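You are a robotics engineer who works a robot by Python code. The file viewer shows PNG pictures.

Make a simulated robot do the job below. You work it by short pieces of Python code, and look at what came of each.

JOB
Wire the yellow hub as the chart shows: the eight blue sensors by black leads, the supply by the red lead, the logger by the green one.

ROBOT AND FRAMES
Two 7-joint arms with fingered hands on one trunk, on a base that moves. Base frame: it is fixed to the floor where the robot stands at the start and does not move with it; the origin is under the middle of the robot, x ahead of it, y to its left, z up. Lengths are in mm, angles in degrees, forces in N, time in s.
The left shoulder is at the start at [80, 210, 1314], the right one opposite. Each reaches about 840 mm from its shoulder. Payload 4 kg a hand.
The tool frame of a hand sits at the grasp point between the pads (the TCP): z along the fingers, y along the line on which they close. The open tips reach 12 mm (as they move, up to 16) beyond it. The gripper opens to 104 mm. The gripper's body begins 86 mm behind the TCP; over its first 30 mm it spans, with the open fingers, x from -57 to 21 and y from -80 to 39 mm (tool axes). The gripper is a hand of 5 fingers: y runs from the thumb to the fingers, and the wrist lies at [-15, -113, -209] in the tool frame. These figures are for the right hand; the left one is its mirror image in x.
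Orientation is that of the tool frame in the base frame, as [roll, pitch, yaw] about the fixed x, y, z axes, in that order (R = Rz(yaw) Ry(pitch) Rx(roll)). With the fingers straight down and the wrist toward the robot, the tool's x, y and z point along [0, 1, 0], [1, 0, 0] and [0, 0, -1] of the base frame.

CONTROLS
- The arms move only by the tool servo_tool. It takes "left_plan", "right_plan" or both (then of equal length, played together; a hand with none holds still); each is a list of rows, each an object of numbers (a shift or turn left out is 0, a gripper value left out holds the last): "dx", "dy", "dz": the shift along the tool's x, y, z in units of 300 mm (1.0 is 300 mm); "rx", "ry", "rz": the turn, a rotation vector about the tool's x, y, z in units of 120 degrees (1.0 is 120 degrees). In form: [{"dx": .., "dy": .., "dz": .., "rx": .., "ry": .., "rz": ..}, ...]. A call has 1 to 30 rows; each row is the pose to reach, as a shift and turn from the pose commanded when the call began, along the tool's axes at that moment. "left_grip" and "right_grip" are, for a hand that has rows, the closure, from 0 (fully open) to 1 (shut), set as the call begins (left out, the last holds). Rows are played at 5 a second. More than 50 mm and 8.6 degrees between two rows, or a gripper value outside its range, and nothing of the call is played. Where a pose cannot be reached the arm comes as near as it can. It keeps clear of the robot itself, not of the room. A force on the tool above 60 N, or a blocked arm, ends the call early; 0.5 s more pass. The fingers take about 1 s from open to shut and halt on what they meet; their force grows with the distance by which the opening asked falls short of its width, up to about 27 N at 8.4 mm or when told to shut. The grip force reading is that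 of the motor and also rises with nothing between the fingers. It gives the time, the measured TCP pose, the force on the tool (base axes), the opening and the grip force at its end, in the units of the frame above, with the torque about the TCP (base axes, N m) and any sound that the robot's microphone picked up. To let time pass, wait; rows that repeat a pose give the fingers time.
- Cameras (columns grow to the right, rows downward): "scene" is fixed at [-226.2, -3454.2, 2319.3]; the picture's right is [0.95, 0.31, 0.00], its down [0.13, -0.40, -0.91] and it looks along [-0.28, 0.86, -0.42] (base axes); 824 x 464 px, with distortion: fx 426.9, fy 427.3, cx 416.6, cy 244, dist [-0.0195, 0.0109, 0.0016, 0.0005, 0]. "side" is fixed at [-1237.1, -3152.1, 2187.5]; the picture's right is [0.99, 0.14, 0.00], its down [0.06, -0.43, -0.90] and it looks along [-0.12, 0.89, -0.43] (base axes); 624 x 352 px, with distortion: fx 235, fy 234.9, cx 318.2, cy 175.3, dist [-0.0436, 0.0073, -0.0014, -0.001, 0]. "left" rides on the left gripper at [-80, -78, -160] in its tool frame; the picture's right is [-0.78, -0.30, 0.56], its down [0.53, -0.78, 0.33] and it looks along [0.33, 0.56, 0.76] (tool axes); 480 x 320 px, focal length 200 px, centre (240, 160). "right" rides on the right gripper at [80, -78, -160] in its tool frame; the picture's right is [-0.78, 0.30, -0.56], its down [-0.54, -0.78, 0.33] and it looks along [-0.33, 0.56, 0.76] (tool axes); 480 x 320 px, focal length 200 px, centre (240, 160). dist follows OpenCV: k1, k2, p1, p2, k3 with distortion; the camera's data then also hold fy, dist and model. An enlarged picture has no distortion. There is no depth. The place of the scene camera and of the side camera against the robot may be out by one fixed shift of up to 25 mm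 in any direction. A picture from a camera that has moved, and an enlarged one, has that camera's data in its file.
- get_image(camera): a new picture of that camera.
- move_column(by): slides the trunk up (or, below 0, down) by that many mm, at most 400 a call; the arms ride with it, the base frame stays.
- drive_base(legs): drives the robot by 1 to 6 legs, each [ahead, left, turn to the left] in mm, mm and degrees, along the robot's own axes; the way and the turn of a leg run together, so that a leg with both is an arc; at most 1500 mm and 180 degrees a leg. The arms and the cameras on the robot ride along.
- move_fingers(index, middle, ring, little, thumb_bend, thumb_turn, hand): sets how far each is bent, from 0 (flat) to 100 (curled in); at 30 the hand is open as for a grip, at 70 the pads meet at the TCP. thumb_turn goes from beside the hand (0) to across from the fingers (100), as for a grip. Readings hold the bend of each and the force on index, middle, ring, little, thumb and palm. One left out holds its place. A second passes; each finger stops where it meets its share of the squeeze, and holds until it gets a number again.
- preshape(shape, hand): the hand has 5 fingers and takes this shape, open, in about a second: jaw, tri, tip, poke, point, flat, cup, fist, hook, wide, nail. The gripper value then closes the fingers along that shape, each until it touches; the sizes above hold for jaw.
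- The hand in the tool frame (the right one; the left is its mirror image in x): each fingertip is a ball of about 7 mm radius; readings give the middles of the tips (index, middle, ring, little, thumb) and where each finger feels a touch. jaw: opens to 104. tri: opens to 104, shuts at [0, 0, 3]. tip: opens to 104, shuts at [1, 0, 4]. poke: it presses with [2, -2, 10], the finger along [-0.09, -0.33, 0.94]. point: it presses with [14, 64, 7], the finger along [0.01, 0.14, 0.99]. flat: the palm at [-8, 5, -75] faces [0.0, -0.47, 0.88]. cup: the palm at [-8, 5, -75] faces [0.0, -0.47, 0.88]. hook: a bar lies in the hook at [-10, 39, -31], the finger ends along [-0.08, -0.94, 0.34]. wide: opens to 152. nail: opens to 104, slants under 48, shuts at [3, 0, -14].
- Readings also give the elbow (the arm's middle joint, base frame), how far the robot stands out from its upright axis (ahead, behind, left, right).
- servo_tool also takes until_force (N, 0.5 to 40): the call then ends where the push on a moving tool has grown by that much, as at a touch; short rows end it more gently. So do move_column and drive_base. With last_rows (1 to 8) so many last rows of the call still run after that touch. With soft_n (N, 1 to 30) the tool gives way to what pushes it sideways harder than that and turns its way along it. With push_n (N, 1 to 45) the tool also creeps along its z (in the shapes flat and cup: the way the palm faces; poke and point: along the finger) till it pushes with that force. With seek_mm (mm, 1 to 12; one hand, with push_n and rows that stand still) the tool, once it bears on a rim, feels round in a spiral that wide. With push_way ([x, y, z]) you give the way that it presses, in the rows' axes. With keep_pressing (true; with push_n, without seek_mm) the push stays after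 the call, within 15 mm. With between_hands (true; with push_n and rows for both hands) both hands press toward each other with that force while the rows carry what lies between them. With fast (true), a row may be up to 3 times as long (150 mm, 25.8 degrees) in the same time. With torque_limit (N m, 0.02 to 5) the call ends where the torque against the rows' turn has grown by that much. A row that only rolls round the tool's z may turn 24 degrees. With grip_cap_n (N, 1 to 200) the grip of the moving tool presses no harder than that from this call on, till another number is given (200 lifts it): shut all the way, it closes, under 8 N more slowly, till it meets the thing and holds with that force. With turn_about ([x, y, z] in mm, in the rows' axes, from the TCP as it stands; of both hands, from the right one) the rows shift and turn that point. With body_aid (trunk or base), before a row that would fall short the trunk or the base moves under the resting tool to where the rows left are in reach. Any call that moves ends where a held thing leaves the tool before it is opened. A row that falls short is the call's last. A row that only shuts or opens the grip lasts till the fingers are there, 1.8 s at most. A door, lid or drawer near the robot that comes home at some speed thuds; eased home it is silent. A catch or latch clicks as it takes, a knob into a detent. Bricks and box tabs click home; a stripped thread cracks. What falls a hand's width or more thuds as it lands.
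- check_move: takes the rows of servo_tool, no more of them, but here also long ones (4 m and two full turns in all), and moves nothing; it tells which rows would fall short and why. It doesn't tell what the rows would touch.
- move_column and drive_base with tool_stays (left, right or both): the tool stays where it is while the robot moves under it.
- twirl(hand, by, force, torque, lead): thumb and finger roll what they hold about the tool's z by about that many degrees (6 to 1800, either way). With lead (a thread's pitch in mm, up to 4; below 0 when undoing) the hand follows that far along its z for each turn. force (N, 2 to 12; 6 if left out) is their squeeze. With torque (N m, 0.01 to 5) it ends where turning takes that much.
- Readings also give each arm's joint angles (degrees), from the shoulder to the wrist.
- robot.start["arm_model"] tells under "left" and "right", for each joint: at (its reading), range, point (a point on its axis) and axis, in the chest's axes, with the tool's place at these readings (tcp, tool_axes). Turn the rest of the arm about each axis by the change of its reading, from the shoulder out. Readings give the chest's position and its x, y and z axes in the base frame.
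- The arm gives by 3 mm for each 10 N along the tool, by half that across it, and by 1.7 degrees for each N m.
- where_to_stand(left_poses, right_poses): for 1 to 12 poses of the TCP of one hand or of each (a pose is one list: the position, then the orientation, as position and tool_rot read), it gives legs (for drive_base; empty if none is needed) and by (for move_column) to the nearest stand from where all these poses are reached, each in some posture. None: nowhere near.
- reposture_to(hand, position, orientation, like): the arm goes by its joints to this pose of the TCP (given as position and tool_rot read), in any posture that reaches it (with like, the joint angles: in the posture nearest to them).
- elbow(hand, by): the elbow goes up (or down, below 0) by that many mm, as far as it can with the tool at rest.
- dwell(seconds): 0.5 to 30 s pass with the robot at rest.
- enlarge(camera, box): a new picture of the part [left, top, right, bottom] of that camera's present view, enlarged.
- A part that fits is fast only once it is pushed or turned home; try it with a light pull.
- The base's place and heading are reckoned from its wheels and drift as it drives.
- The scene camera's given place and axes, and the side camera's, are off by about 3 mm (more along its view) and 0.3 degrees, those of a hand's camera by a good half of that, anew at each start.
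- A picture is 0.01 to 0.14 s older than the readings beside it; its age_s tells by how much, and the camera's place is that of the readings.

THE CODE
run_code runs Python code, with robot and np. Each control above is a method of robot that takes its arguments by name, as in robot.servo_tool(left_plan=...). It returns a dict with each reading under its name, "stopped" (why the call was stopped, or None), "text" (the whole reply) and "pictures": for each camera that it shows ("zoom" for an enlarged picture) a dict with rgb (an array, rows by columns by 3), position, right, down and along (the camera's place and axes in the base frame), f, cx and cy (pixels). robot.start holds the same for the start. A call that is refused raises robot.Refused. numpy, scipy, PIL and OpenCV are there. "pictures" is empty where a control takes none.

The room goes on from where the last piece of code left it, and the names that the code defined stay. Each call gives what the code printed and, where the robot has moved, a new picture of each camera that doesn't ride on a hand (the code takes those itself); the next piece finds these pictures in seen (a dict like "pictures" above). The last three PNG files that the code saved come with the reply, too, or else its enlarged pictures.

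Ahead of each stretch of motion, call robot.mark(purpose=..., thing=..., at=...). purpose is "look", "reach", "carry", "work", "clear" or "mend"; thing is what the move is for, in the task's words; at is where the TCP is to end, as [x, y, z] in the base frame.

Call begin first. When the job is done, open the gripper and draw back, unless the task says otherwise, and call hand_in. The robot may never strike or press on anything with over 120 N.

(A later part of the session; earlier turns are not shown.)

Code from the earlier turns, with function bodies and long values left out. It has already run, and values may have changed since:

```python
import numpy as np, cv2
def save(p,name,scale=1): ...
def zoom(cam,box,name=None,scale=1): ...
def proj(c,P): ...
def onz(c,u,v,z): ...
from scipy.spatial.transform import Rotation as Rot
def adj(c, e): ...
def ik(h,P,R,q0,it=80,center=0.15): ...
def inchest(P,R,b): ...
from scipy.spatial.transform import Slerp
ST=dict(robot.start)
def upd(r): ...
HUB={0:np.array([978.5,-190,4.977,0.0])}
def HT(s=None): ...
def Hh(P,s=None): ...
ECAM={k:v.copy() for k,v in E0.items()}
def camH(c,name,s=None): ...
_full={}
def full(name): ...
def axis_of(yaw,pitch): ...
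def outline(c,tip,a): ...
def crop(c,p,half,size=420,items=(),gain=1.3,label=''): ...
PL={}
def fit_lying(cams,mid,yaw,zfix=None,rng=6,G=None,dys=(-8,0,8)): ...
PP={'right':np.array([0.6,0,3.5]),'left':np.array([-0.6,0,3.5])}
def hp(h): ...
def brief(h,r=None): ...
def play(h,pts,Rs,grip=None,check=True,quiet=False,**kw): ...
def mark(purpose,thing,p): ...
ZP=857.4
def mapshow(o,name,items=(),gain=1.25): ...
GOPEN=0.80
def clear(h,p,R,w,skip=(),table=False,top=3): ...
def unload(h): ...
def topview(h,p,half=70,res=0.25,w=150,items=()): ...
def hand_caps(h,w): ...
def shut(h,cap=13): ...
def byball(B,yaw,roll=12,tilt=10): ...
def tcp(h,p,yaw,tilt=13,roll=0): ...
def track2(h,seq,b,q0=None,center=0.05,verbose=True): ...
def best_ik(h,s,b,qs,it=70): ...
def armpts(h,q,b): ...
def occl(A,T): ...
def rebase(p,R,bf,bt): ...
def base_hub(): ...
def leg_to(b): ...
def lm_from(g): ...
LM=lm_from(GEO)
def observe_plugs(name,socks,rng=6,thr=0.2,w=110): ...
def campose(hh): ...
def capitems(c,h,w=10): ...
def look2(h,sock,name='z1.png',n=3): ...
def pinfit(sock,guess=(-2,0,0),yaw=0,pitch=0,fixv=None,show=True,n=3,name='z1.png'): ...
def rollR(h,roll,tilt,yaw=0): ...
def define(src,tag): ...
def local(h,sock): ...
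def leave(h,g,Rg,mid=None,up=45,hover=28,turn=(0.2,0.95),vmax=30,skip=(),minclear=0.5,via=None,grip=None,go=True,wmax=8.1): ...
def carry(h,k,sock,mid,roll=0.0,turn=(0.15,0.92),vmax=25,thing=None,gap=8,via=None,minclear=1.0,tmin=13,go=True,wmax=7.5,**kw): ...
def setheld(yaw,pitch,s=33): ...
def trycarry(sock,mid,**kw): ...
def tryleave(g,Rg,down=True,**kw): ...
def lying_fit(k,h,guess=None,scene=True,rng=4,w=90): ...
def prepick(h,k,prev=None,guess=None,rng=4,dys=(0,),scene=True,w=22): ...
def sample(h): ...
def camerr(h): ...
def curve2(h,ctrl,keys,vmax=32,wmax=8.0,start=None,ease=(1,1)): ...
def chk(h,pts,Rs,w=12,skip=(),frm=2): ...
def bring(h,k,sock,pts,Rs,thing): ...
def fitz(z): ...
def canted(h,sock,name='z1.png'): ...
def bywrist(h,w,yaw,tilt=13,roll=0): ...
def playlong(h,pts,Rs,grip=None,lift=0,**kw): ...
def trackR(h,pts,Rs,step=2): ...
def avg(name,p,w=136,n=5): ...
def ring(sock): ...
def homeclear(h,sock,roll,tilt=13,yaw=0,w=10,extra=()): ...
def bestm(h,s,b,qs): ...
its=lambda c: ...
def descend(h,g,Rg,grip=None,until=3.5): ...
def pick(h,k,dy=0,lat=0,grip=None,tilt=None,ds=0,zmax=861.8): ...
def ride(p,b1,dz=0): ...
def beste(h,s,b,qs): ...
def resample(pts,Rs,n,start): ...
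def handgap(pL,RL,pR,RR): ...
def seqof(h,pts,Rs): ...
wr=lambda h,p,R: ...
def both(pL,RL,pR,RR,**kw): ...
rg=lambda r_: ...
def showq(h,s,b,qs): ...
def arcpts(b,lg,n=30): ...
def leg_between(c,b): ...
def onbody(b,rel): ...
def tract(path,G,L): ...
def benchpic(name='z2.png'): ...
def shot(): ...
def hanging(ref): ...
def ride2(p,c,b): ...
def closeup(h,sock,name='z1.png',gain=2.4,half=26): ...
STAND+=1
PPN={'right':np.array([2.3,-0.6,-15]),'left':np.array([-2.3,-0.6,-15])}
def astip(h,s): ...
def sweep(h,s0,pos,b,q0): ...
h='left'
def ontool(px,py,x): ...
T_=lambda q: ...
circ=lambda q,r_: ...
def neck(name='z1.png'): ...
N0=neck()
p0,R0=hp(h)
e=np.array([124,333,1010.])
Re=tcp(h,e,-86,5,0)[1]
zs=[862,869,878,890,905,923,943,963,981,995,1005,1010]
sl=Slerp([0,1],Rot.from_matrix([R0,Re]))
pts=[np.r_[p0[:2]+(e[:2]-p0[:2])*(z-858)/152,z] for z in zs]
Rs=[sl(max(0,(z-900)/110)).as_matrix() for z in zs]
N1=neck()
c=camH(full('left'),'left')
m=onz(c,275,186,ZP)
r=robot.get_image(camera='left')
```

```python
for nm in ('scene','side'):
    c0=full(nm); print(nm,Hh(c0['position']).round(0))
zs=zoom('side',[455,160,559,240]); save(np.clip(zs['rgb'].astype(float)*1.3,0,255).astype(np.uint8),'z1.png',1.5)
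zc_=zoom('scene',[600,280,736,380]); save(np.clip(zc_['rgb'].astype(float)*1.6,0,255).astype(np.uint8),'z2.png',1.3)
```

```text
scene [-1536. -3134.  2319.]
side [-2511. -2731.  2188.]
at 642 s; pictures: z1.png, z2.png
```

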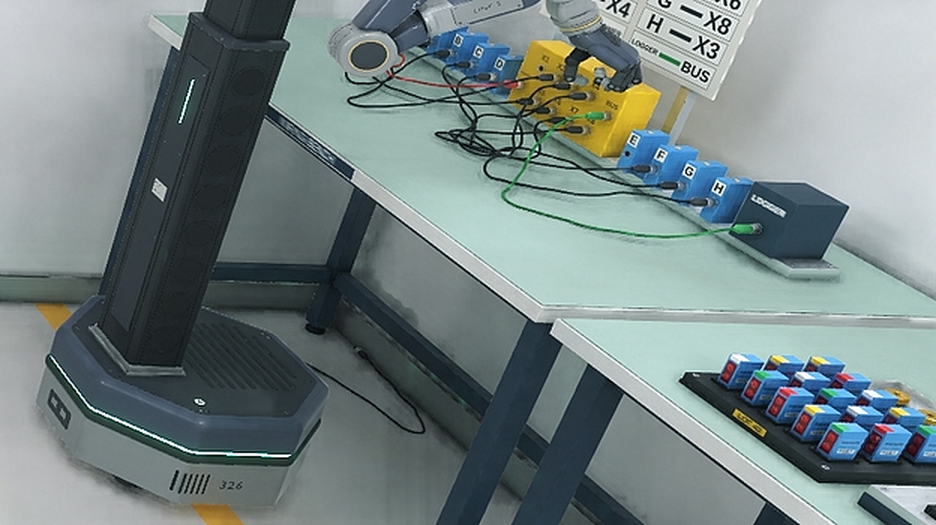

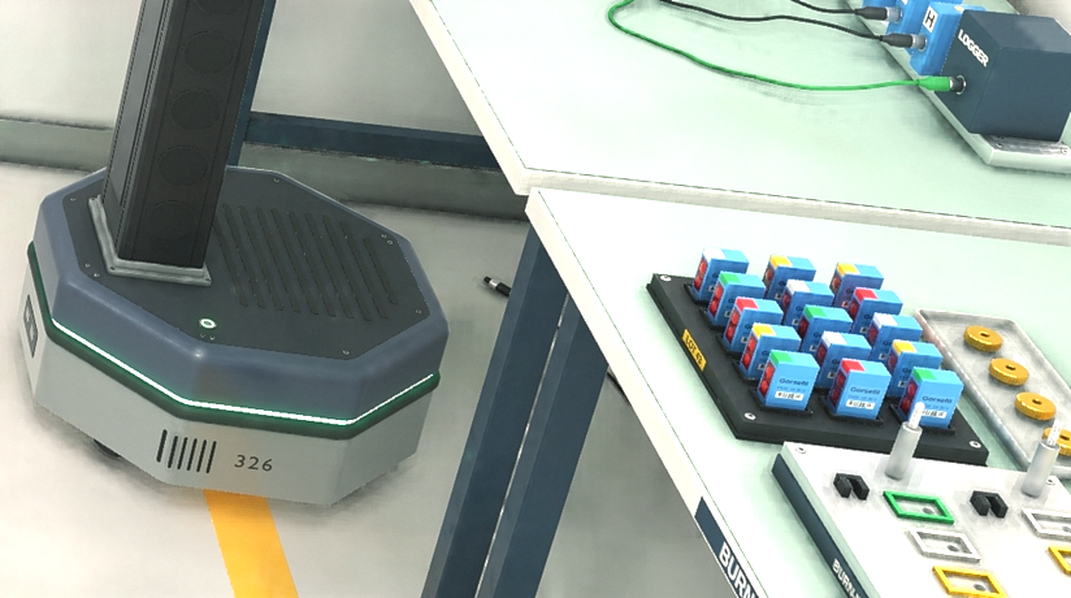

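```python
print(ECAM.keys())
ECAM.setdefault('side',np.zeros_like(ECAM['scene']))
_camH=camH
def camS(c,name):
    d=adj(c,ECAM[name]); O,R=HT(0); d['position']=(d['position']-O)@R
    for k in ('right','down','along'): d[k]=d[k]@R
    return d
cs=camS(zs,'side'); cc=camS(zc_,'scene')
print('scene plug tip',onz(cc,485/1.3,279/1.3,7).round(0),onz(cc,509/1.3,292/1.3,7).round(0))
for q in ((311,366),(360,398),(418,433),(424,425),(415,407),(372,362),(356,348),(316,331),(332,283),(337,270)): print(q,onz(cs,q[0]/1.5,q[1]/1.5,3).round(0))
def floorview(cam,box,n=4):
    zz=[zoom(cam,box) for i in range(n)]; c=camS(zz[0],cam); c['rgb']=np.mean([z['rgb'] for z in zz],0).astype(np.uint8)
    us=np.arange(300,-500,-1.); vs=np.arange(720,-300,-1.); U,V=np.meshgrid(us,vs,indexing='ij'); q=proj(c,np.stack([U,V,np.full_like(U,4)],-1)).astype(np.float32)
    return dict(img=cv2.remap(c['rgb'],q[...,0],q[...,1],cv2.INTER_CUBIC),x1=300,y1=720,res=1.0,z=4),c
o1,c1=floorview('side',[455,175,559,234]); mapshow(o1,'z1.png',gain=1.6)
o2,c2=floorview('scene',[600,280,736,356]); mapshow(o2,'z2.png',gain=1.5)
```

```text
dict_keys(['left', 'right', 'scene'])
scene plug tip [-17. 473.   7.] [  9. 445.   7.]
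(311, 366) [ 52. 405.   3.]
(360, 398) [ 92. 276.   3.]
(418, 433) [143. 146.   3.]
(424, 425) [177. 177.   3.]
(415, 407) [201. 247.   3.]
(372, 362) [215. 430.   3.]
(356, 348) [213. 490.   3.]
(316, 331) [157. 563.   3.]
(332, 283) [340. 801.   3.]
(337, 270) [395. 871.   3.]
at 642 s; pictures: z1.png, z2.png
```

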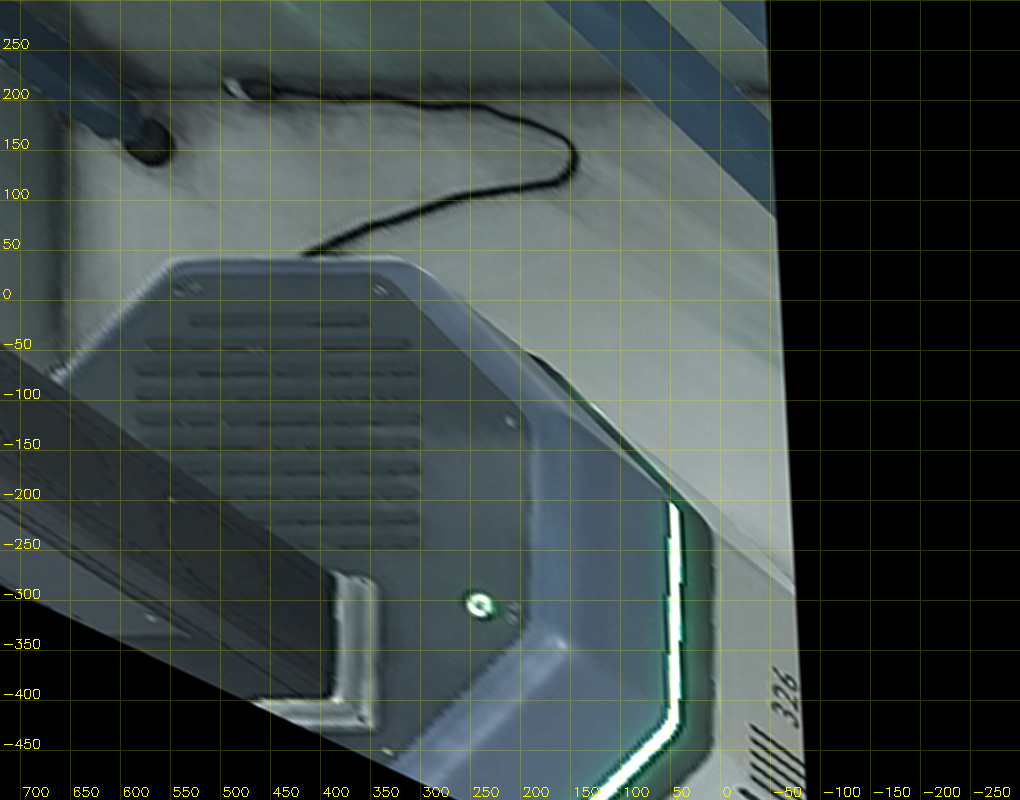

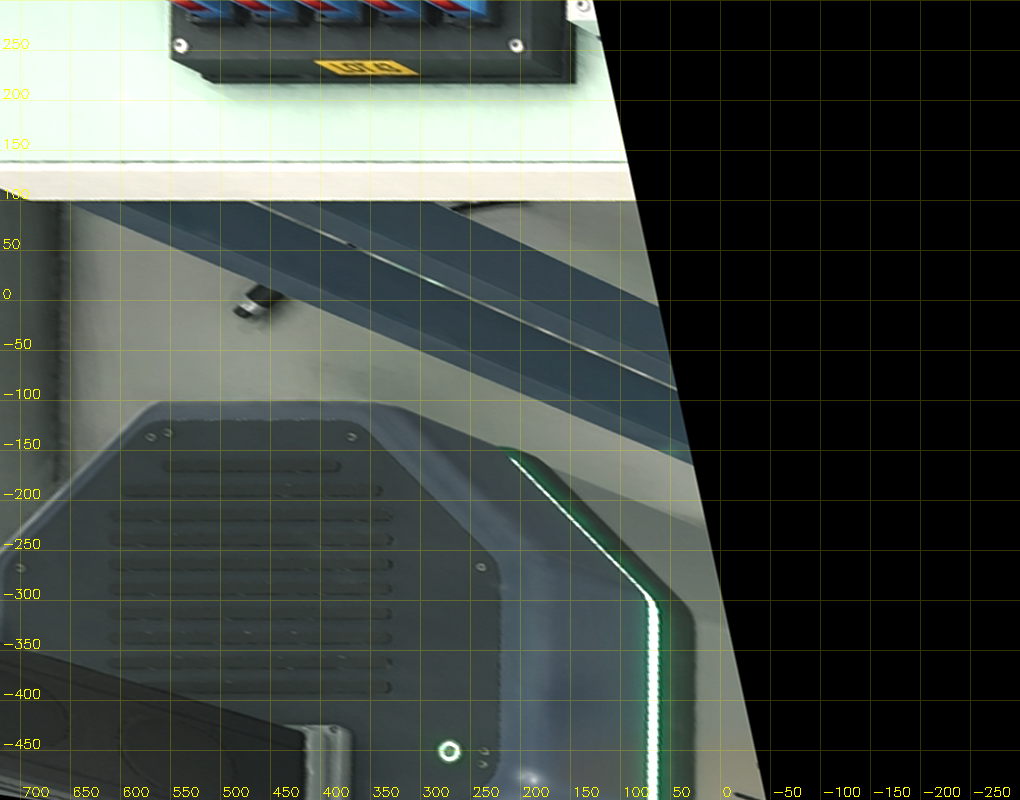

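```python
b=base_hub(); zc=ST['chest position'][2]
def elev(cam,box,v0,ur=(-850,-200),zr=(0,1750),res=2.0):
    c=camS(zoom(cam,box),cam); us=np.arange(ur[0],ur[1],res); zs_=np.arange(zr[1],zr[0],-res); Z,U=np.meshgrid(zs_,us,indexing='ij')
    q=proj(c,np.stack([U,np.full_like(U,v0),Z],-1)).astype(np.float32); im=np.clip(cv2.remap(c['rgb'],q[...,0],q[...,1],cv2.INTER_CUBIC).astype(float)*1.4,0,255).astype(np.uint8)
    for u in np.arange(np.ceil(ur[0]/50)*50,ur[1],50):
        x=int((u-ur[0])/res); cv2.line(im,(x,0),(x,im.shape[0]),(255,255,0),1) if u%100==0 else None; cv2.putText(im,'%d'%u,(x+1,12),0,0.35,(255,0,0),1)
    for z in np.arange(np.ceil(zr[0]/50)*50,zr[1],50):
        y=int((zr[1]-z)/res); cv2.line(im,(0,y),(im.shape[1],y),(255,255,0),1) if z%100==0 else None; cv2.putText(im,'%d'%z,(1,y-1),0,0.35,(255,0,0),1)
    return im
a1=elev('scene',[670,135,790,215],b[1],zr=(1200,1750),res=1.0); a2=elev('side',[470,105,560,160],b[1],zr=(1200,1750),res=1.0)
save(np.hstack([a1,a2]),'z1.png')
save(zoom('scene',[690,135,780,215])['rgb'],'z2.png',1.3); print(b,zc)
```

```text
[-485.5134884    87.35854871    0.15171714] 1364.0
at 642 s; pictures: z1.png, z2.png
```

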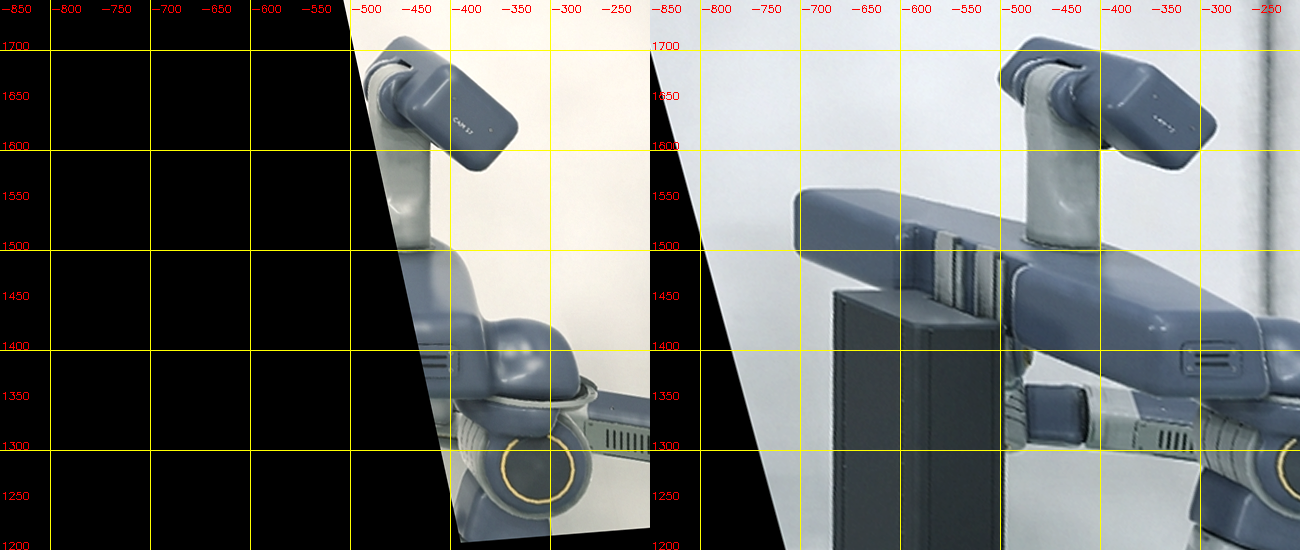

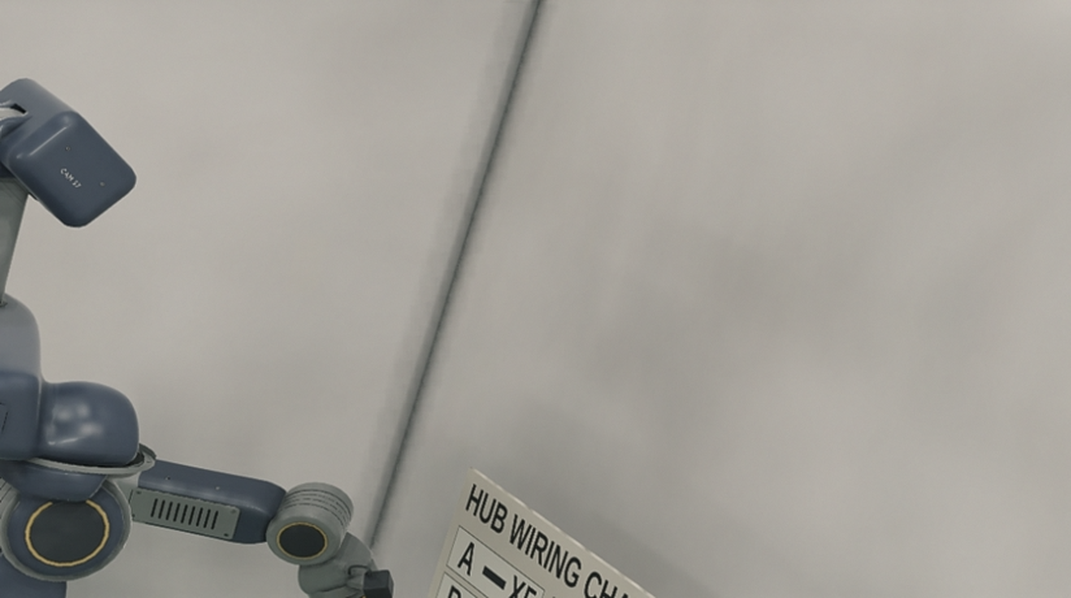

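```python
print(HUB[STAND],HUB[0])
zz=[zoom('scene',[650,300,718,338]) for i in range(4)]; cF=camS(zz[0],'scene'); cF['rgb']=np.mean([z['rgb'] for z in zz],0).astype(np.uint8)
x,sc=fit_lying([cF],np.array([0,457,7.4]),135,zfix=7.4,rng=8,dys=(-16,-8,0,8,16)); print(x.round(1),sc); KF=x.copy(); a=axis_of(x[3],0)
im1=crop(cF,x[:3],50,420,outline(cF,x[:3]+25*a,a),gain=1.8)
# side camera against sockets
cS2=camS(zoom('side',[500,160,560,194]),'side'); it=[]
for k in ('E','X1','BUS','LOGGER','H','D'): it+=outline(cS2,LM[k]+[10.8,0,0],np.array([1.,0,0]))
im2=crop(cS2,np.array([0,-130,930.]),190,420,it); save(np.hstack([im1,im2]),'z1.png')
c0=camS(full('scene'),'scene'); print('table behind',[onz(c0,*q,850).round(0) for q in ((420,272),(372,383),(333,264))])
zh1=zoom('scene',[665,138,715,180]); zh2=zoom('side',[495,107,530,130]); save(np.hstack([cv2.resize(zh1['rgb'],None,fx=1,fy=1),cv2.resize(zh2['rgb'],(int(zh2['rgb'].shape[1]*zh1['rgb'].shape[0]/zh2['rgb'].shape[0]),zh1['rgb'].shape[0]))]),'z2.png'); print(zh1['rgb'].shape,zh2['rgb'].shape)
gp=x[:3]-6*a; q0=np.array(ST['left_joint angles'])
for bb in ((-620,170,-25),(-620,120,-25),(-600,120,-25),(-620,170,-10),(-640,150,-35),(-620,100,-40)):
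    out=[]
    for dy in (0,-12):
        P1,R1=tcp('left',gp,x[3]-180+dy,5,0); p,r_=inchest(P1,R1,(*bb,624)); q,e,mg,pts=ik('left',p,r_,q0,it=100); A=armpts('left',q,(*bb,624))
        out.append((round(e,1),int(mg),int(np.linalg.norm(pts[5]-pts[1])),A[0].round().tolist(),A[1].round().tolist()))
    print(bb,out)
```

```text
[ 982.28785389 -179.83264143    5.84828286    0.        ] [ 975.69982277 -190.18922061    4.97343099    0.        ]
[ -0.8 455.6   7.4 129.    0.8] 0.3759133561861442
table behind [array([-2048.,  -490.,   850.]), array([-2041., -1632.,   850.]), array([-2708.,  -504.,   850.])]
(460, 824, 3) (350, 624, 3)
(-620, 170, -25) [(np.float64(0.0), 35, 555, [-455.0, 327.0, 624.0], [-365.0, 416.0, 351.0]), (np.float64(0.0), 35, 555, [-455.0, 327.0, 624.0], [-371.0, 428.0, 354.0])]
(-620, 120, -25) [(np.float64(0.0), 30, 565, [-455.0, 277.0, 624.0], [-359.0, 383.0, 360.0]), (np.float64(0.0), 29, 566, [-455.0, 277.0, 624.0], [-361.0, 399.0, 366.0])]
(-600, 120, -25) [(np.float64(0.0), 35, 552, [-435.0, 277.0, 624.0], [-365.0, 372.0, 347.0]), (np.float64(0.0), 30, 554, [-435.0, 277.0, 624.0], [-368.0, 391.0, 354.0])]
(-620, 170, -10) [(np.float64(0.0), 19, 581, [-502.0, 364.0, 624.0], [-346.0, 438.0, 377.0]), (np.float64(0.0), 21, 579, [-502.0, 364.0, 624.0], [-355.0, 452.0, 377.0])]
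(-640, 150, -35) [(np.float64(0.0), 31, 562, [-451.0, 276.0, 624.0], [-362.0, 372.0, 353.0]), (np.float64(0.0), 25, 564, [-451.0, 276.0, 624.0], [-364.0, 392.0, 360.0])]
(-620, 100, -40) [(np.float64(0.0), 12, 564, [-420.0, 209.0, 624.0], [-350.0, 335.0, 360.0]), (np.float64(0.0), 8, 569, [-420.0, 209.0, 624.0], [-338.0, 383.0, 393.0])]
at 642 s; pictures: z1.png, z2.png
```

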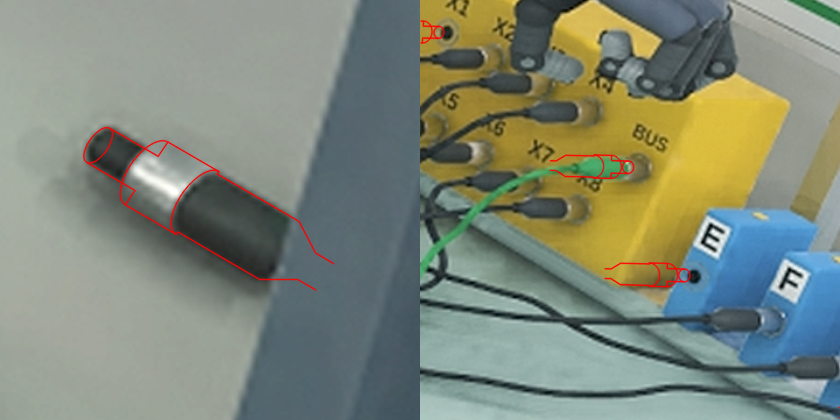

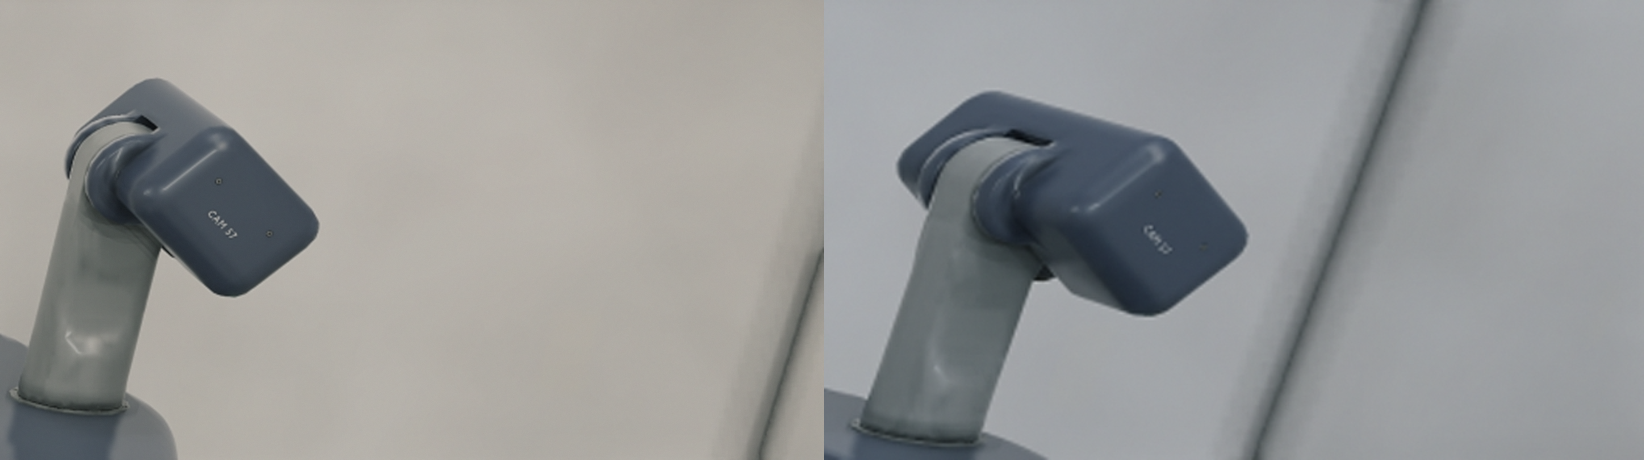

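```python
b=base_hub(); B7=(-1110,140,-25); B8=(-610,150,-25); lg=leg_to(B7); print(lg)
pL,RL_=hp('left'); pR,RR_=hp('right'); worst=[]
for bb in arcpts(b,lg,40):
    Rz=Rot.from_euler('z',bb[2]-b[2],degrees=True).as_matrix()
    worst.append(min(clear('left',ride2(pL,b,bb),Rz@RL_,10,skip=tuple(PL),top=1)+clear('right',ride2(pR,b,bb),Rz@RR_,22,skip=tuple(PL),top=1)))
print(sorted(worst)[:3], ride2(pL,b,B7).round(), ride2(pR,b,B7).round())
o=track2('left',[(-520,250,950,-80,5,0),(-590,385,880,-51,5,0)],(*B7,1364)); q=o[-1][2]
o=track2('left',[(-90,395,140,-51,5,0),(0,448,40,-51,5,0),(3,451,7.4,-51,5,0)],(*B8,624),q0=q)
for rel in ((400,-330,-200),(350,-420,-200),(450,-380,-170)):
    o=track2('right',[(*onbody(B7,rel),1364+rel[2],30,10,-15)],(*B7,1364))
```

```text
[-626.2, -83.6, -25.2]
[(37.8, 'chart', 'camera'), (40.2, 'chart', 'index base'), (40.8, 'chart', 'index base')] [-453.  103. 1011.] [-914. -271. 1059.]
   [-520  250  950  -80    5    0] err 0.0 margin 25 wrist 381 [ 82.  41. -98.  94.  11. -63.  61.] elbow [-854.  472. 1137.]
   [-590  385  880  -51    5    0] err 0.5 margin 0 wrist 384 [ 107.   44. -122.   93.   -1.  -61.   91.] elbow [-932.  512. 1154.]
   [-90 395 140 -51   5   0] err 0.0 margin 1 wrist 384 [ 105.   46. -123.   93.    0.  -61.   94.] elbow [-424.  529.  422.]
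   [  0 448  40 -51   5   0] err 0.0 margin 27 wrist 525 [  79.   42. -106.   51.    5.  -36.   93.] elbow [-341.  485.  405.]
   [  3. 451.   7. -51.   5.   0.] err 0.0 margin 34 wrist 552 [  72.   39. -100.   39.    2.  -30.   95.] elbow [-330.  461.  393.]
   [-887. -328. 1164.   30.   10.  -15.] err 0.0 margin 9 wrist 181 [  9.   6.  16. 137.  -1. -90.  11.] elbow [-1109.   -87.  1064.]
   [-970. -389. 1164.   30.   10.  -15.] err 0.0 margin 13 wrist 201 [ 25.  11.  34. 133.  21. -96. -12.] elbow [-1087.  -110.  1067.]
   [-863. -395. 1194.   30.   10.  -15.] err 0.0 margin 19 wrist 242 [ 15.  24.  18. 125.   0. -96.   3.] elbow [-1037.  -147.  1084.]
at 642 s; pictures: none, as the robot has not moved
```

```python
for ent in ((-70,300,130,-65),(-50,320,110,-60),(-40,260,130,-70),(-20,340,110,-60)):
    off=np.array(B7[:2])-B8[:2]
    o=track2('left',[(ent[0]+off[0],ent[1]+off[1],ent[2]+740,ent[3],5,0)],(*B7,1364),verbose=False); q=o[-1][2]
    o=track2('left',[(*ent,5,0),(0,448,45,-51,5,0),(3,451,7.4,-51,5,0)],(*B8,624),q0=q)
```

```text
[-70 300 130 -65   5   0] err 0.0 margin 10 wrist 398 [  97.   34. -116.   89.   -5.  -59.   81.] elbow [-408.  478.  380.]
   [  0 448  45 -51   5   0] err 0.0 margin 25 wrist 521 [ 82.  38. -97.  52.   2. -37.  85.] elbow [-359.  473.  389.]
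   [  3. 451.   7. -51.   5.   0.] err 0.0 margin 34 wrist 552 [ 73.  36. -92.  39.  -1. -30.  89.] elbow [-341.  451.  382.]
   [-50 320 110 -60   5   0] err 0.0 margin 12 wrist 427 [  95.   29. -107.   82.   -8.  -57.   79.] elbow [-411.  454.  364.]
   [  0 448  45 -51   5   0] err 0.0 margin 24 wrist 521 [ 82.  35. -91.  52.  -0. -37.  80.] elbow [-368.  462.  378.]
   [  3. 451.   7. -51.   5.   0.] err 0.0 margin 34 wrist 552 [ 73.  34. -86.  39.  -3. -30.  85.] elbow [-348.  443.  375.]
   [-40 260 130 -70   5   0] err 0.0 margin 22 wrist 420 [  84.   29. -102.   84.   -5.  -58.   73.] elbow [-385.  445.  364.]
   [  0 448  45 -51   5   0] err 0.0 margin 24 wrist 521 [ 82.  33. -88.  52.  -1. -37.  77.] elbow [-372.  456.  373.]
   [  3. 451.   7. -51.   5.   0.] err 0.0 margin 34 wrist 552 [ 73.  33. -83.  39.  -4. -30.  83.] elbow [-351.  439.  371.]
   [-20 340 110 -60   5   0] err 0.0 margin 18 wrist 447 [ 89.  29. -96.  76.  -5. -54.  72.] elbow [-398.  446.  361.]
   [  0 448  45 -51   5   0] err 0.0 margin 25 wrist 521 [ 82.  32. -85.  52.  -3. -37.  74.] elbow [-376.  448.  368.]
   [  3. 451.   7. -51.   5.   0.] err 0.0 margin 34 wrist 552 [ 72.  32. -80.  39.  -5. -29.  80.] elbow [-354.  434.  368.]
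at 642 s; pictures: none, as the robot has not moved
```

```python
B7=(-1140,110,-25); B8=(-600,110,-25); lg=leg_to(B7); print(lg)
for k in ('K8a','K8b'): PL.pop(k,None)
mark('mend','black lead that fell behind the bench',ride2(hp('left')[0],base_hub(),B7))
r=upd(robot.drive_base(legs=[lg])); STAND+=1; HUB[STAND]=HUB[STAND-1].copy(); brief('left',r); brief('right'); print(base_hub())
o1,c1=floorview('side',[455,175,559,234]); mapshow(o1,'z1.png',gain=1.6)
```

```text
[-649.2, -119.7, -25.2]
left t=643.8 pinch [ 124.6  332.6 1011. ] yaw/tilt/roll [-86.1   4.9  -0.1] F [ 0.1 -0.2  0.3] T [-0.02  0.01  0.02] w 0.0 gf 10.1
   tips [-3.8, 3.7, 3.9] [0.2, -4.4, 2.6] ff [0.0, 0.0, 0.0, 0.0, 0.0, 0.1] q [ 50  61 -85  78  43 -55  38] elbow [-254.  504. 1220.]
   >> stopped in leg 1: the held thing left the tool; the commanded pose is now the measured one
right t=643.8 pinch [-133.7 -201.3 1059.2] yaw/tilt/roll [54.8 10.   0.2] F [-0.3  0.3  0.3] T [ 0.05  0.   -0.01] w 21.0 gf 0.1
   tips [1.9, 17.4, -13.1] [1.7, -18.7, -14.7] ff [0.0, 0.0, 0.1, 0.1, 0.0, 0.1] q [  7 -15  11 134  -1 -82  22] elbow [-501. -111. 1081.]
[-485.5134884    87.35854871    0.15171714]
at 644 s; pictures: scene, side, z1.png
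```

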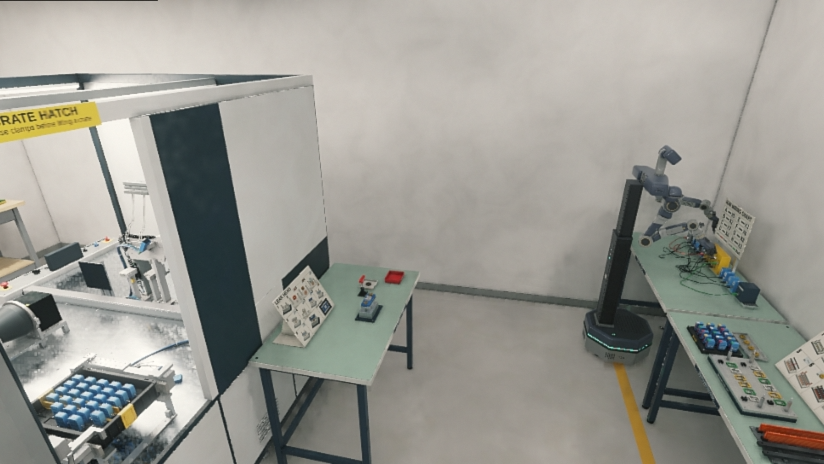

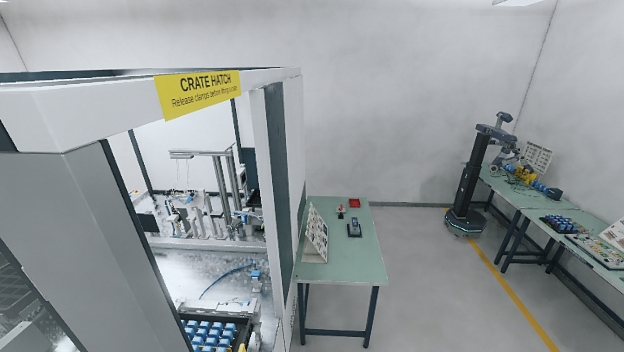

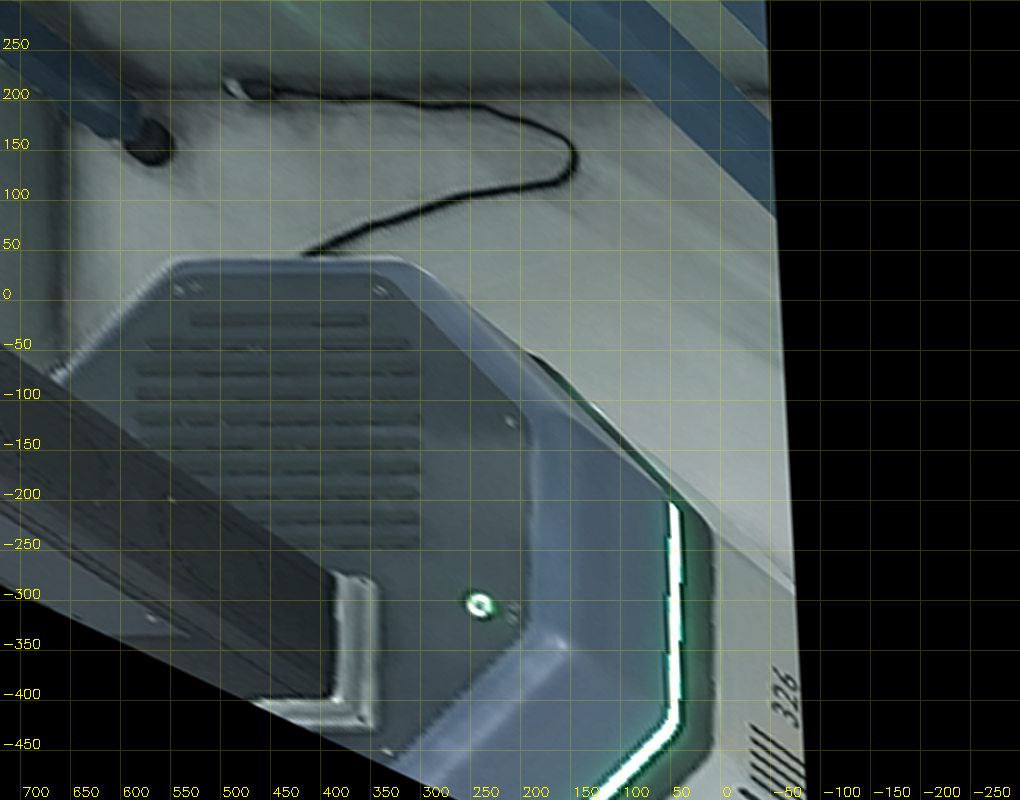

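```python
r=upd(robot.drive_base(legs=[leg_to(B7)])); brief('left',r); brief('right'); print(base_hub())
o1,c1=floorview('side',[455,175,559,234]); mapshow(o1,'z1.png',gain=1.6)
```

```text
left t=647.5 pinch [-485.6   68.2 1009.2] yaw/tilt/roll [-111.2    5.    -0.1] F [-0.8 -0.4 -0.5] T [ 0.01 -0.02 -0.01] w 0.0 gf 9.9
   tips [-3.8, 3.7, 3.9] [0.2, -4.4, 2.6] ff [0.1, 0.1, 0.1, 0.0, 0.0, 0.0] q [ 50  61 -85  78  43 -55  38] elbow [-753.  389. 1221.]
right t=647.5 pinch [-945.3 -303.9 1059.7] yaw/tilt/roll [29.4  9.9  0.1] F [-0.2  0.3  1.5] T [ 0.    0.   -0.01] w 21.0 gf 0.2
   tips [1.9, 17.4, -13.1] [1.7, -18.7, -14.7] ff [0.0, 0.1, 0.0, 0.1, 0.0, 0.0] q [  7 -15  11 134  -1 -82  22] elbow [-1241.   -66.  1078.]
[-1142.30874284   104.27048947   -24.84828286]
at 648 s; pictures: scene, side, z1.png
```

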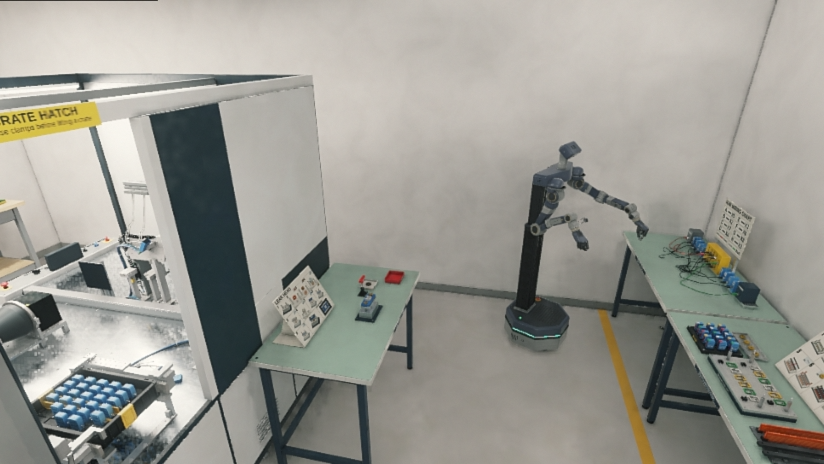

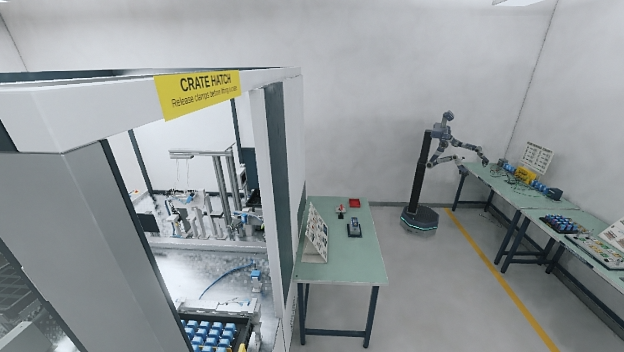

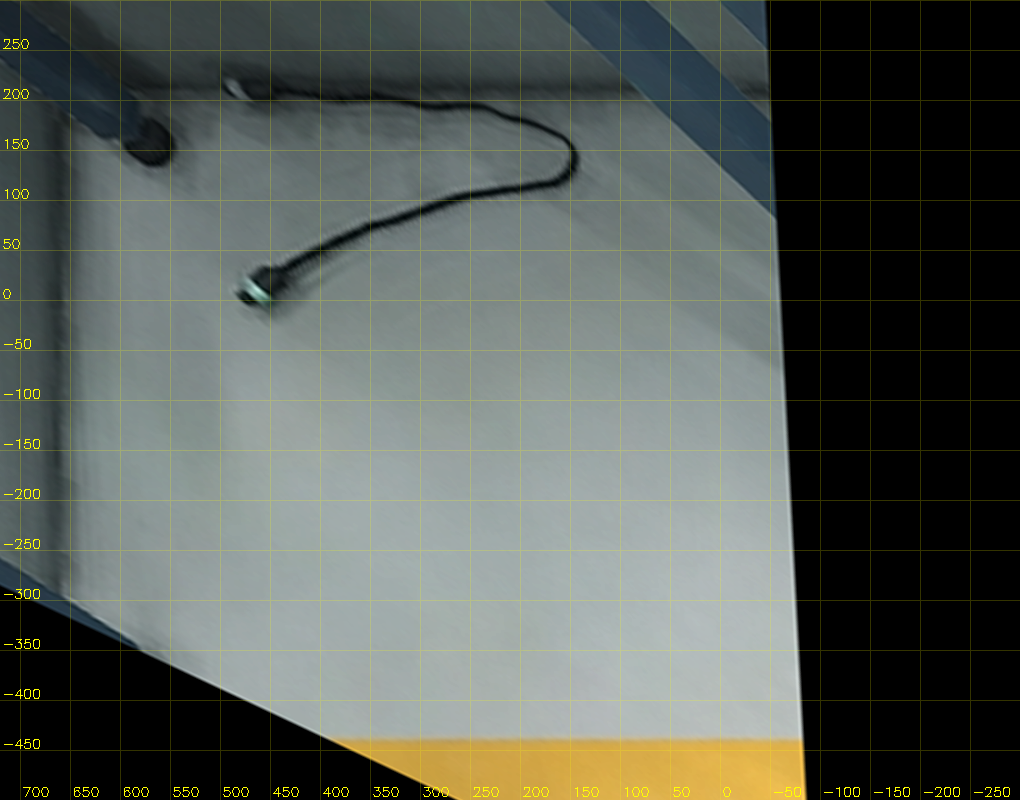

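```python
h='left'; b=base_hub()
ent=np.array([-40+b[0]-B8[0],280+b[1]-B8[1],865.]); Re=tcp(h,ent,-65,5,0)[1]
mark('mend','black lead that fell behind the bench',ent)
r=upd(robot.preshape(shape='nail',hand='left')); PP['left']=PPN['left'].copy()
p0,R0=hp(h); pts,Rs=curve2(h,[p0+[-70,70,-10],ent+[0,-10,60],ent],[(1.0,Re)],vmax=40)
print(chk(h,pts,Rs,w=60),clear(h,ent,Re,22,table=True)); trackR(h,pts,Rs)
r=play(h,pts,Rs,grip=GOPEN,grip_cap_n=200)
zs=zoom('side',[445,150,549,240]); save(np.clip(zs['rgb'].astype(float)*1.3,0,255).astype(np.uint8),'z1.png',1.5)
save(cv2.resize(full('left')['rgb'],(960,640)),'z2.png')
```

```text
(10, [(311.5, 'wallL', 'knuckles', 9), (386.0, 'in X2', 'index base', 2)], 'every row is in reach') [(76.5, 'table', 'index base'), (311.5, 'wallL', 'knuckles'), (437.7, 'in B', 'index base')]
[(0, 55), (0, 42), (0, 27), (0, 14), (0, 11), (0, 11)] [  95.   34. -110.   85.   -3.  -55.   76.]
left t=651.2 pinch [-580.1  275.1  865.6] yaw/tilt/roll [-65.3   5.2  -0.1] F [ 0.4  0.2 -0.5] T [0.   0.01 0.02] w 21.0 gf 0.0
   tips [-3.9, 18.1, -13.8] [-1.8, -18.3, -15.2] ff [0.0, 0.0, 0.0, 0.1, 0.0, 0.1] q [  95   33 -108   84   -2  -55   74] elbow [-943.  428. 1117.]
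   >> left joints allow a turn about the tool's z of: [360.0, -140.0]
at 651 s; pictures: scene, side, z1.png, z2.png
```

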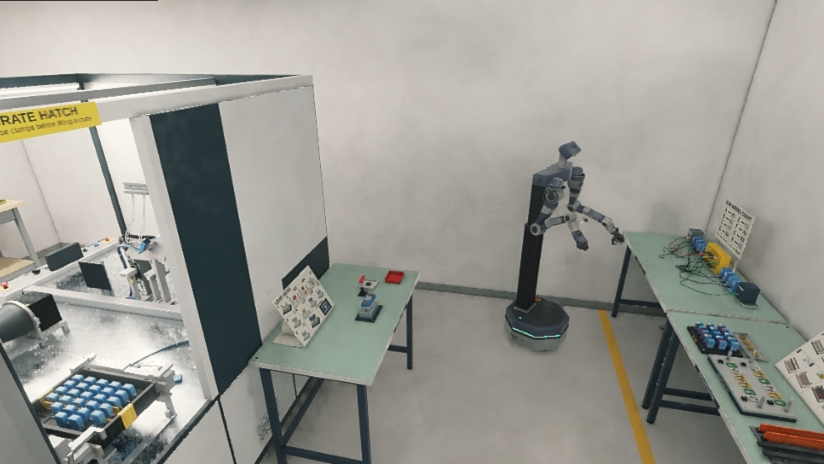

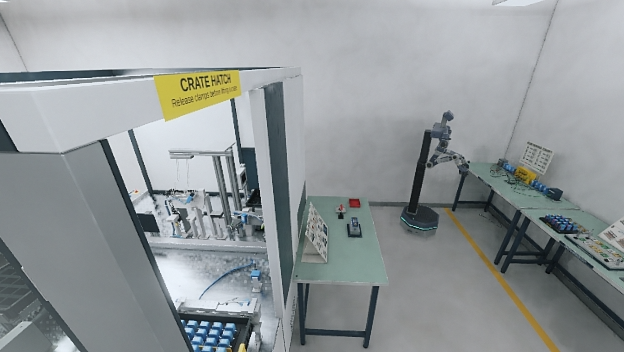

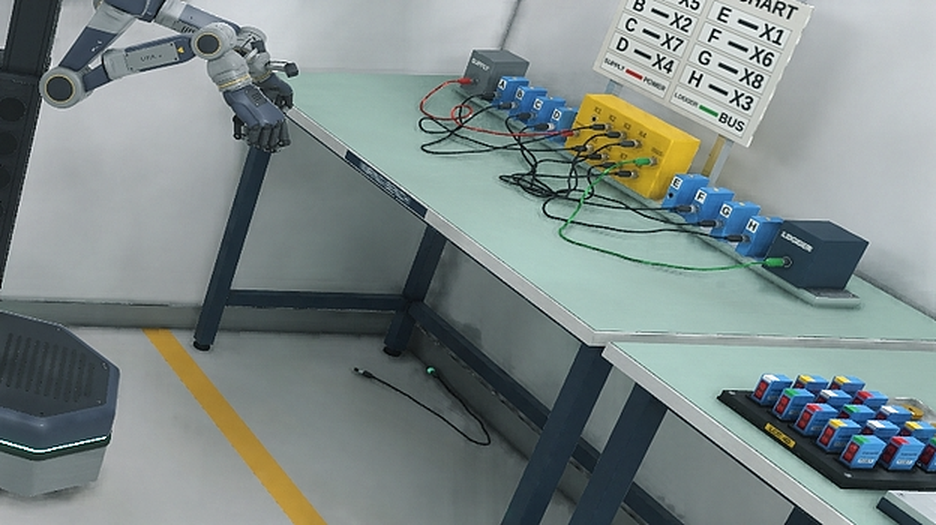

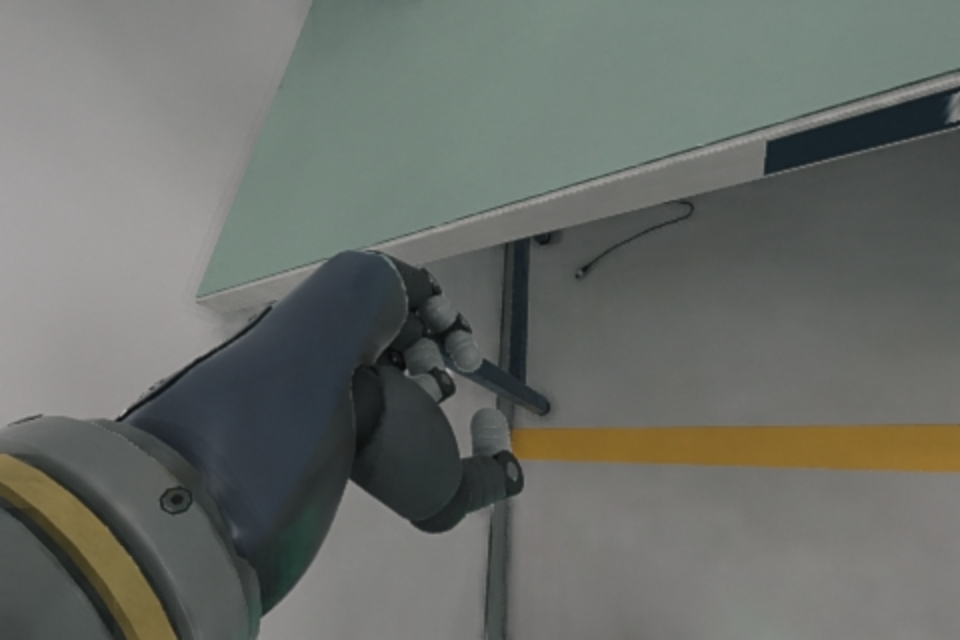

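```python
cs=camS(zs,'side'); print('foot',onz(cs,203/1.5,348/1.5,3).round(0),'rear foot',onz(cs,393/1.5,352/1.5,3).round(0))
c=camH(full('left'),'left'); print('foot',onz(c,543/2,408/2,10).round(0),'plug',onz(c,582/2,273/2,7).round(0),'edge',onz(c,400,61.5,850).round(0),onz(c,98,148,850).round(0))
mark('mend','black lead that fell behind the bench',[ent[0],ent[1],125])
r=upd(robot.elbow(hand='right',by=90)); brief('right',r)
if Hh(ST['right_elbow'])[2]>1130:
    r=upd(robot.move_column(by=-400)); brief('left',r); brief('right'); print(ST['chest position'],ST['trunk travel left (down, up)'])
    save(np.hstack([cv2.resize(full(hh)['rgb'],(720,480)) for hh in ('left','right')]),'z2.png')
```

```text
foot [-381.  562.    3.] rear foot [161. 570.   3.]
foot [-406.  572.   10.] plug [-17. 459.   7.] edge [-469.  137.  850.] [-466.  616.  850.]
right t=653.5 pinch [-948.1 -304.2 1058.8] yaw/tilt/roll [29.5 10.   0.2] F [0.2 0.3 0.4] T [-0.02 -0.01  0.02] w 21.0 gf 0.0
   tips [1.9, 17.4, -13.1] [1.7, -18.7, -14.7] ff [0.1, 0.0, 0.1, 0.0, 0.0, 0.0] q [-69 -47  60 134  10 -78  68] elbow [-1338.  -264.  1170.]
left t=658.8 pinch [-580.5  276.2  467.5] yaw/tilt/roll [-65.2   5.2  -0.1] F [-0.2 -0.1 -0.6] T [ 0.02 -0.02 -0.04] w 21.0 gf 0.1
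   tips [-3.9, 18.1, -13.8] [-1.8, -18.3, -15.2] ff [0.1, 0.0, 0.0, 0.1, 0.0, 0.1] q [  94   34 -108   84   -2  -55   74] elbow [-939.  428.  722.]
right t=658.8 pinch [-947.7 -303.   658.6] yaw/tilt/roll [29.5 10.   0.2] F [-0.2 -0.7  0. ] T [-0.03 -0.01  0.02] w 21.0 gf 0.0
   tips [1.9, 17.4, -13.1] [1.7, -18.7, -14.7] ff [0.0, 0.1, 0.1, 0.0, 0.1, 0.0] q [-69 -47  60 134  11 -78  68] elbow [-1339.  -264.   772.]
[-166.3, -193.6, 964.5] [-340.0, 500.0]
at 659 s; pictures: scene, side, z2.png
```

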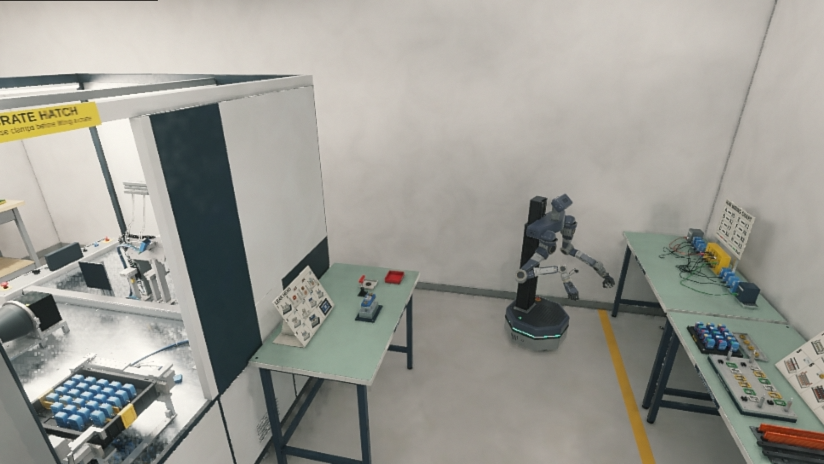

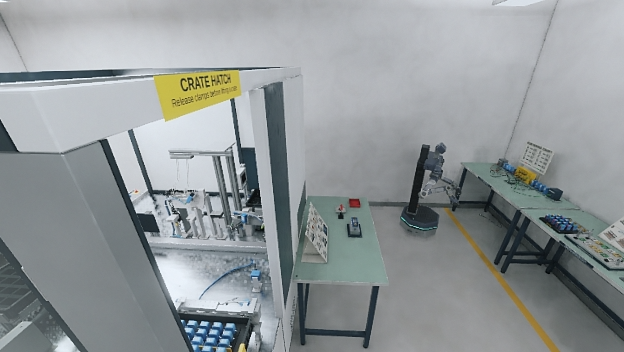

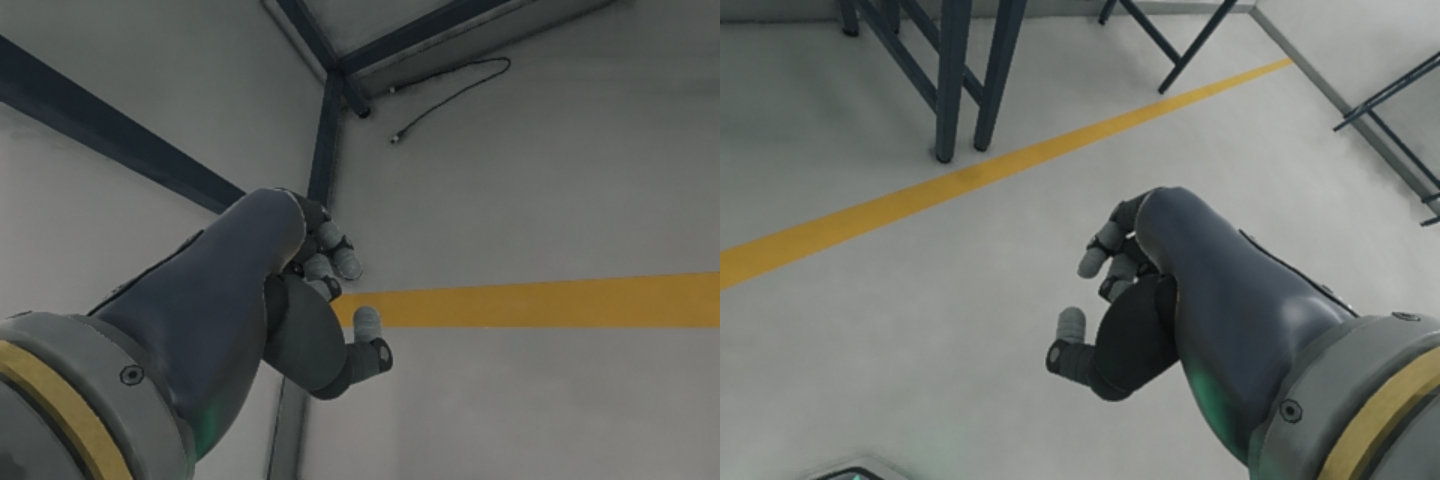

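```python
r=upd(robot.move_column(by=-340)); brief('left',r); brief('right'); print(ST['chest position'],ST['trunk travel left (down, up)'],ST['stands out'])
zs=zoom('side',[385,140,549,250]); save(np.clip(zs['rgb'].astype(float)*1.3,0,255).astype(np.uint8),'z1.png',1.7)
save(zoom('scene',[470,210,700,370])['rgb'],'z3.png',1.3)
save(cv2.resize(full('left')['rgb'],(960,640)),'z2.png')
```

```text
left t=663.6 pinch [-583.   276.1  127.3] yaw/tilt/roll [-65.2   5.2  -0.1] F [-1.  -0.3 -0.8] T [-0.01  0.02 -0.01] w 21.0 gf 0.1
   tips [-3.9, 18.1, -13.8] [-1.8, -18.3, -15.2] ff [0.0, 0.0, 0.0, 0.0, 0.0, 0.0] q [  95   34 -108   84   -2  -55   74] elbow [-942.  426.  380.]
right t=663.6 pinch [-947.5 -302.5  319.3] yaw/tilt/roll [29.4 10.   0.1] F [ 0.2 -1.  -0.2] T [ 0.04 -0.    0.  ] w 21.0 gf 0.0
   tips [1.9, 17.4, -13.1] [1.7, -18.7, -14.7] ff [0.1, 0.1, 0.0, 0.0, 0.0, 0.0] q [-69 -47  60 134  10 -78  68] elbow [-1337.  -265.   429.]
[-166.0, -193.2, 626.1] [0.0, 840.0] [481.0, 270.0, 457.0, 490.0]
at 664 s; pictures: scene, side, z1.png, z3.png, z2.png
```

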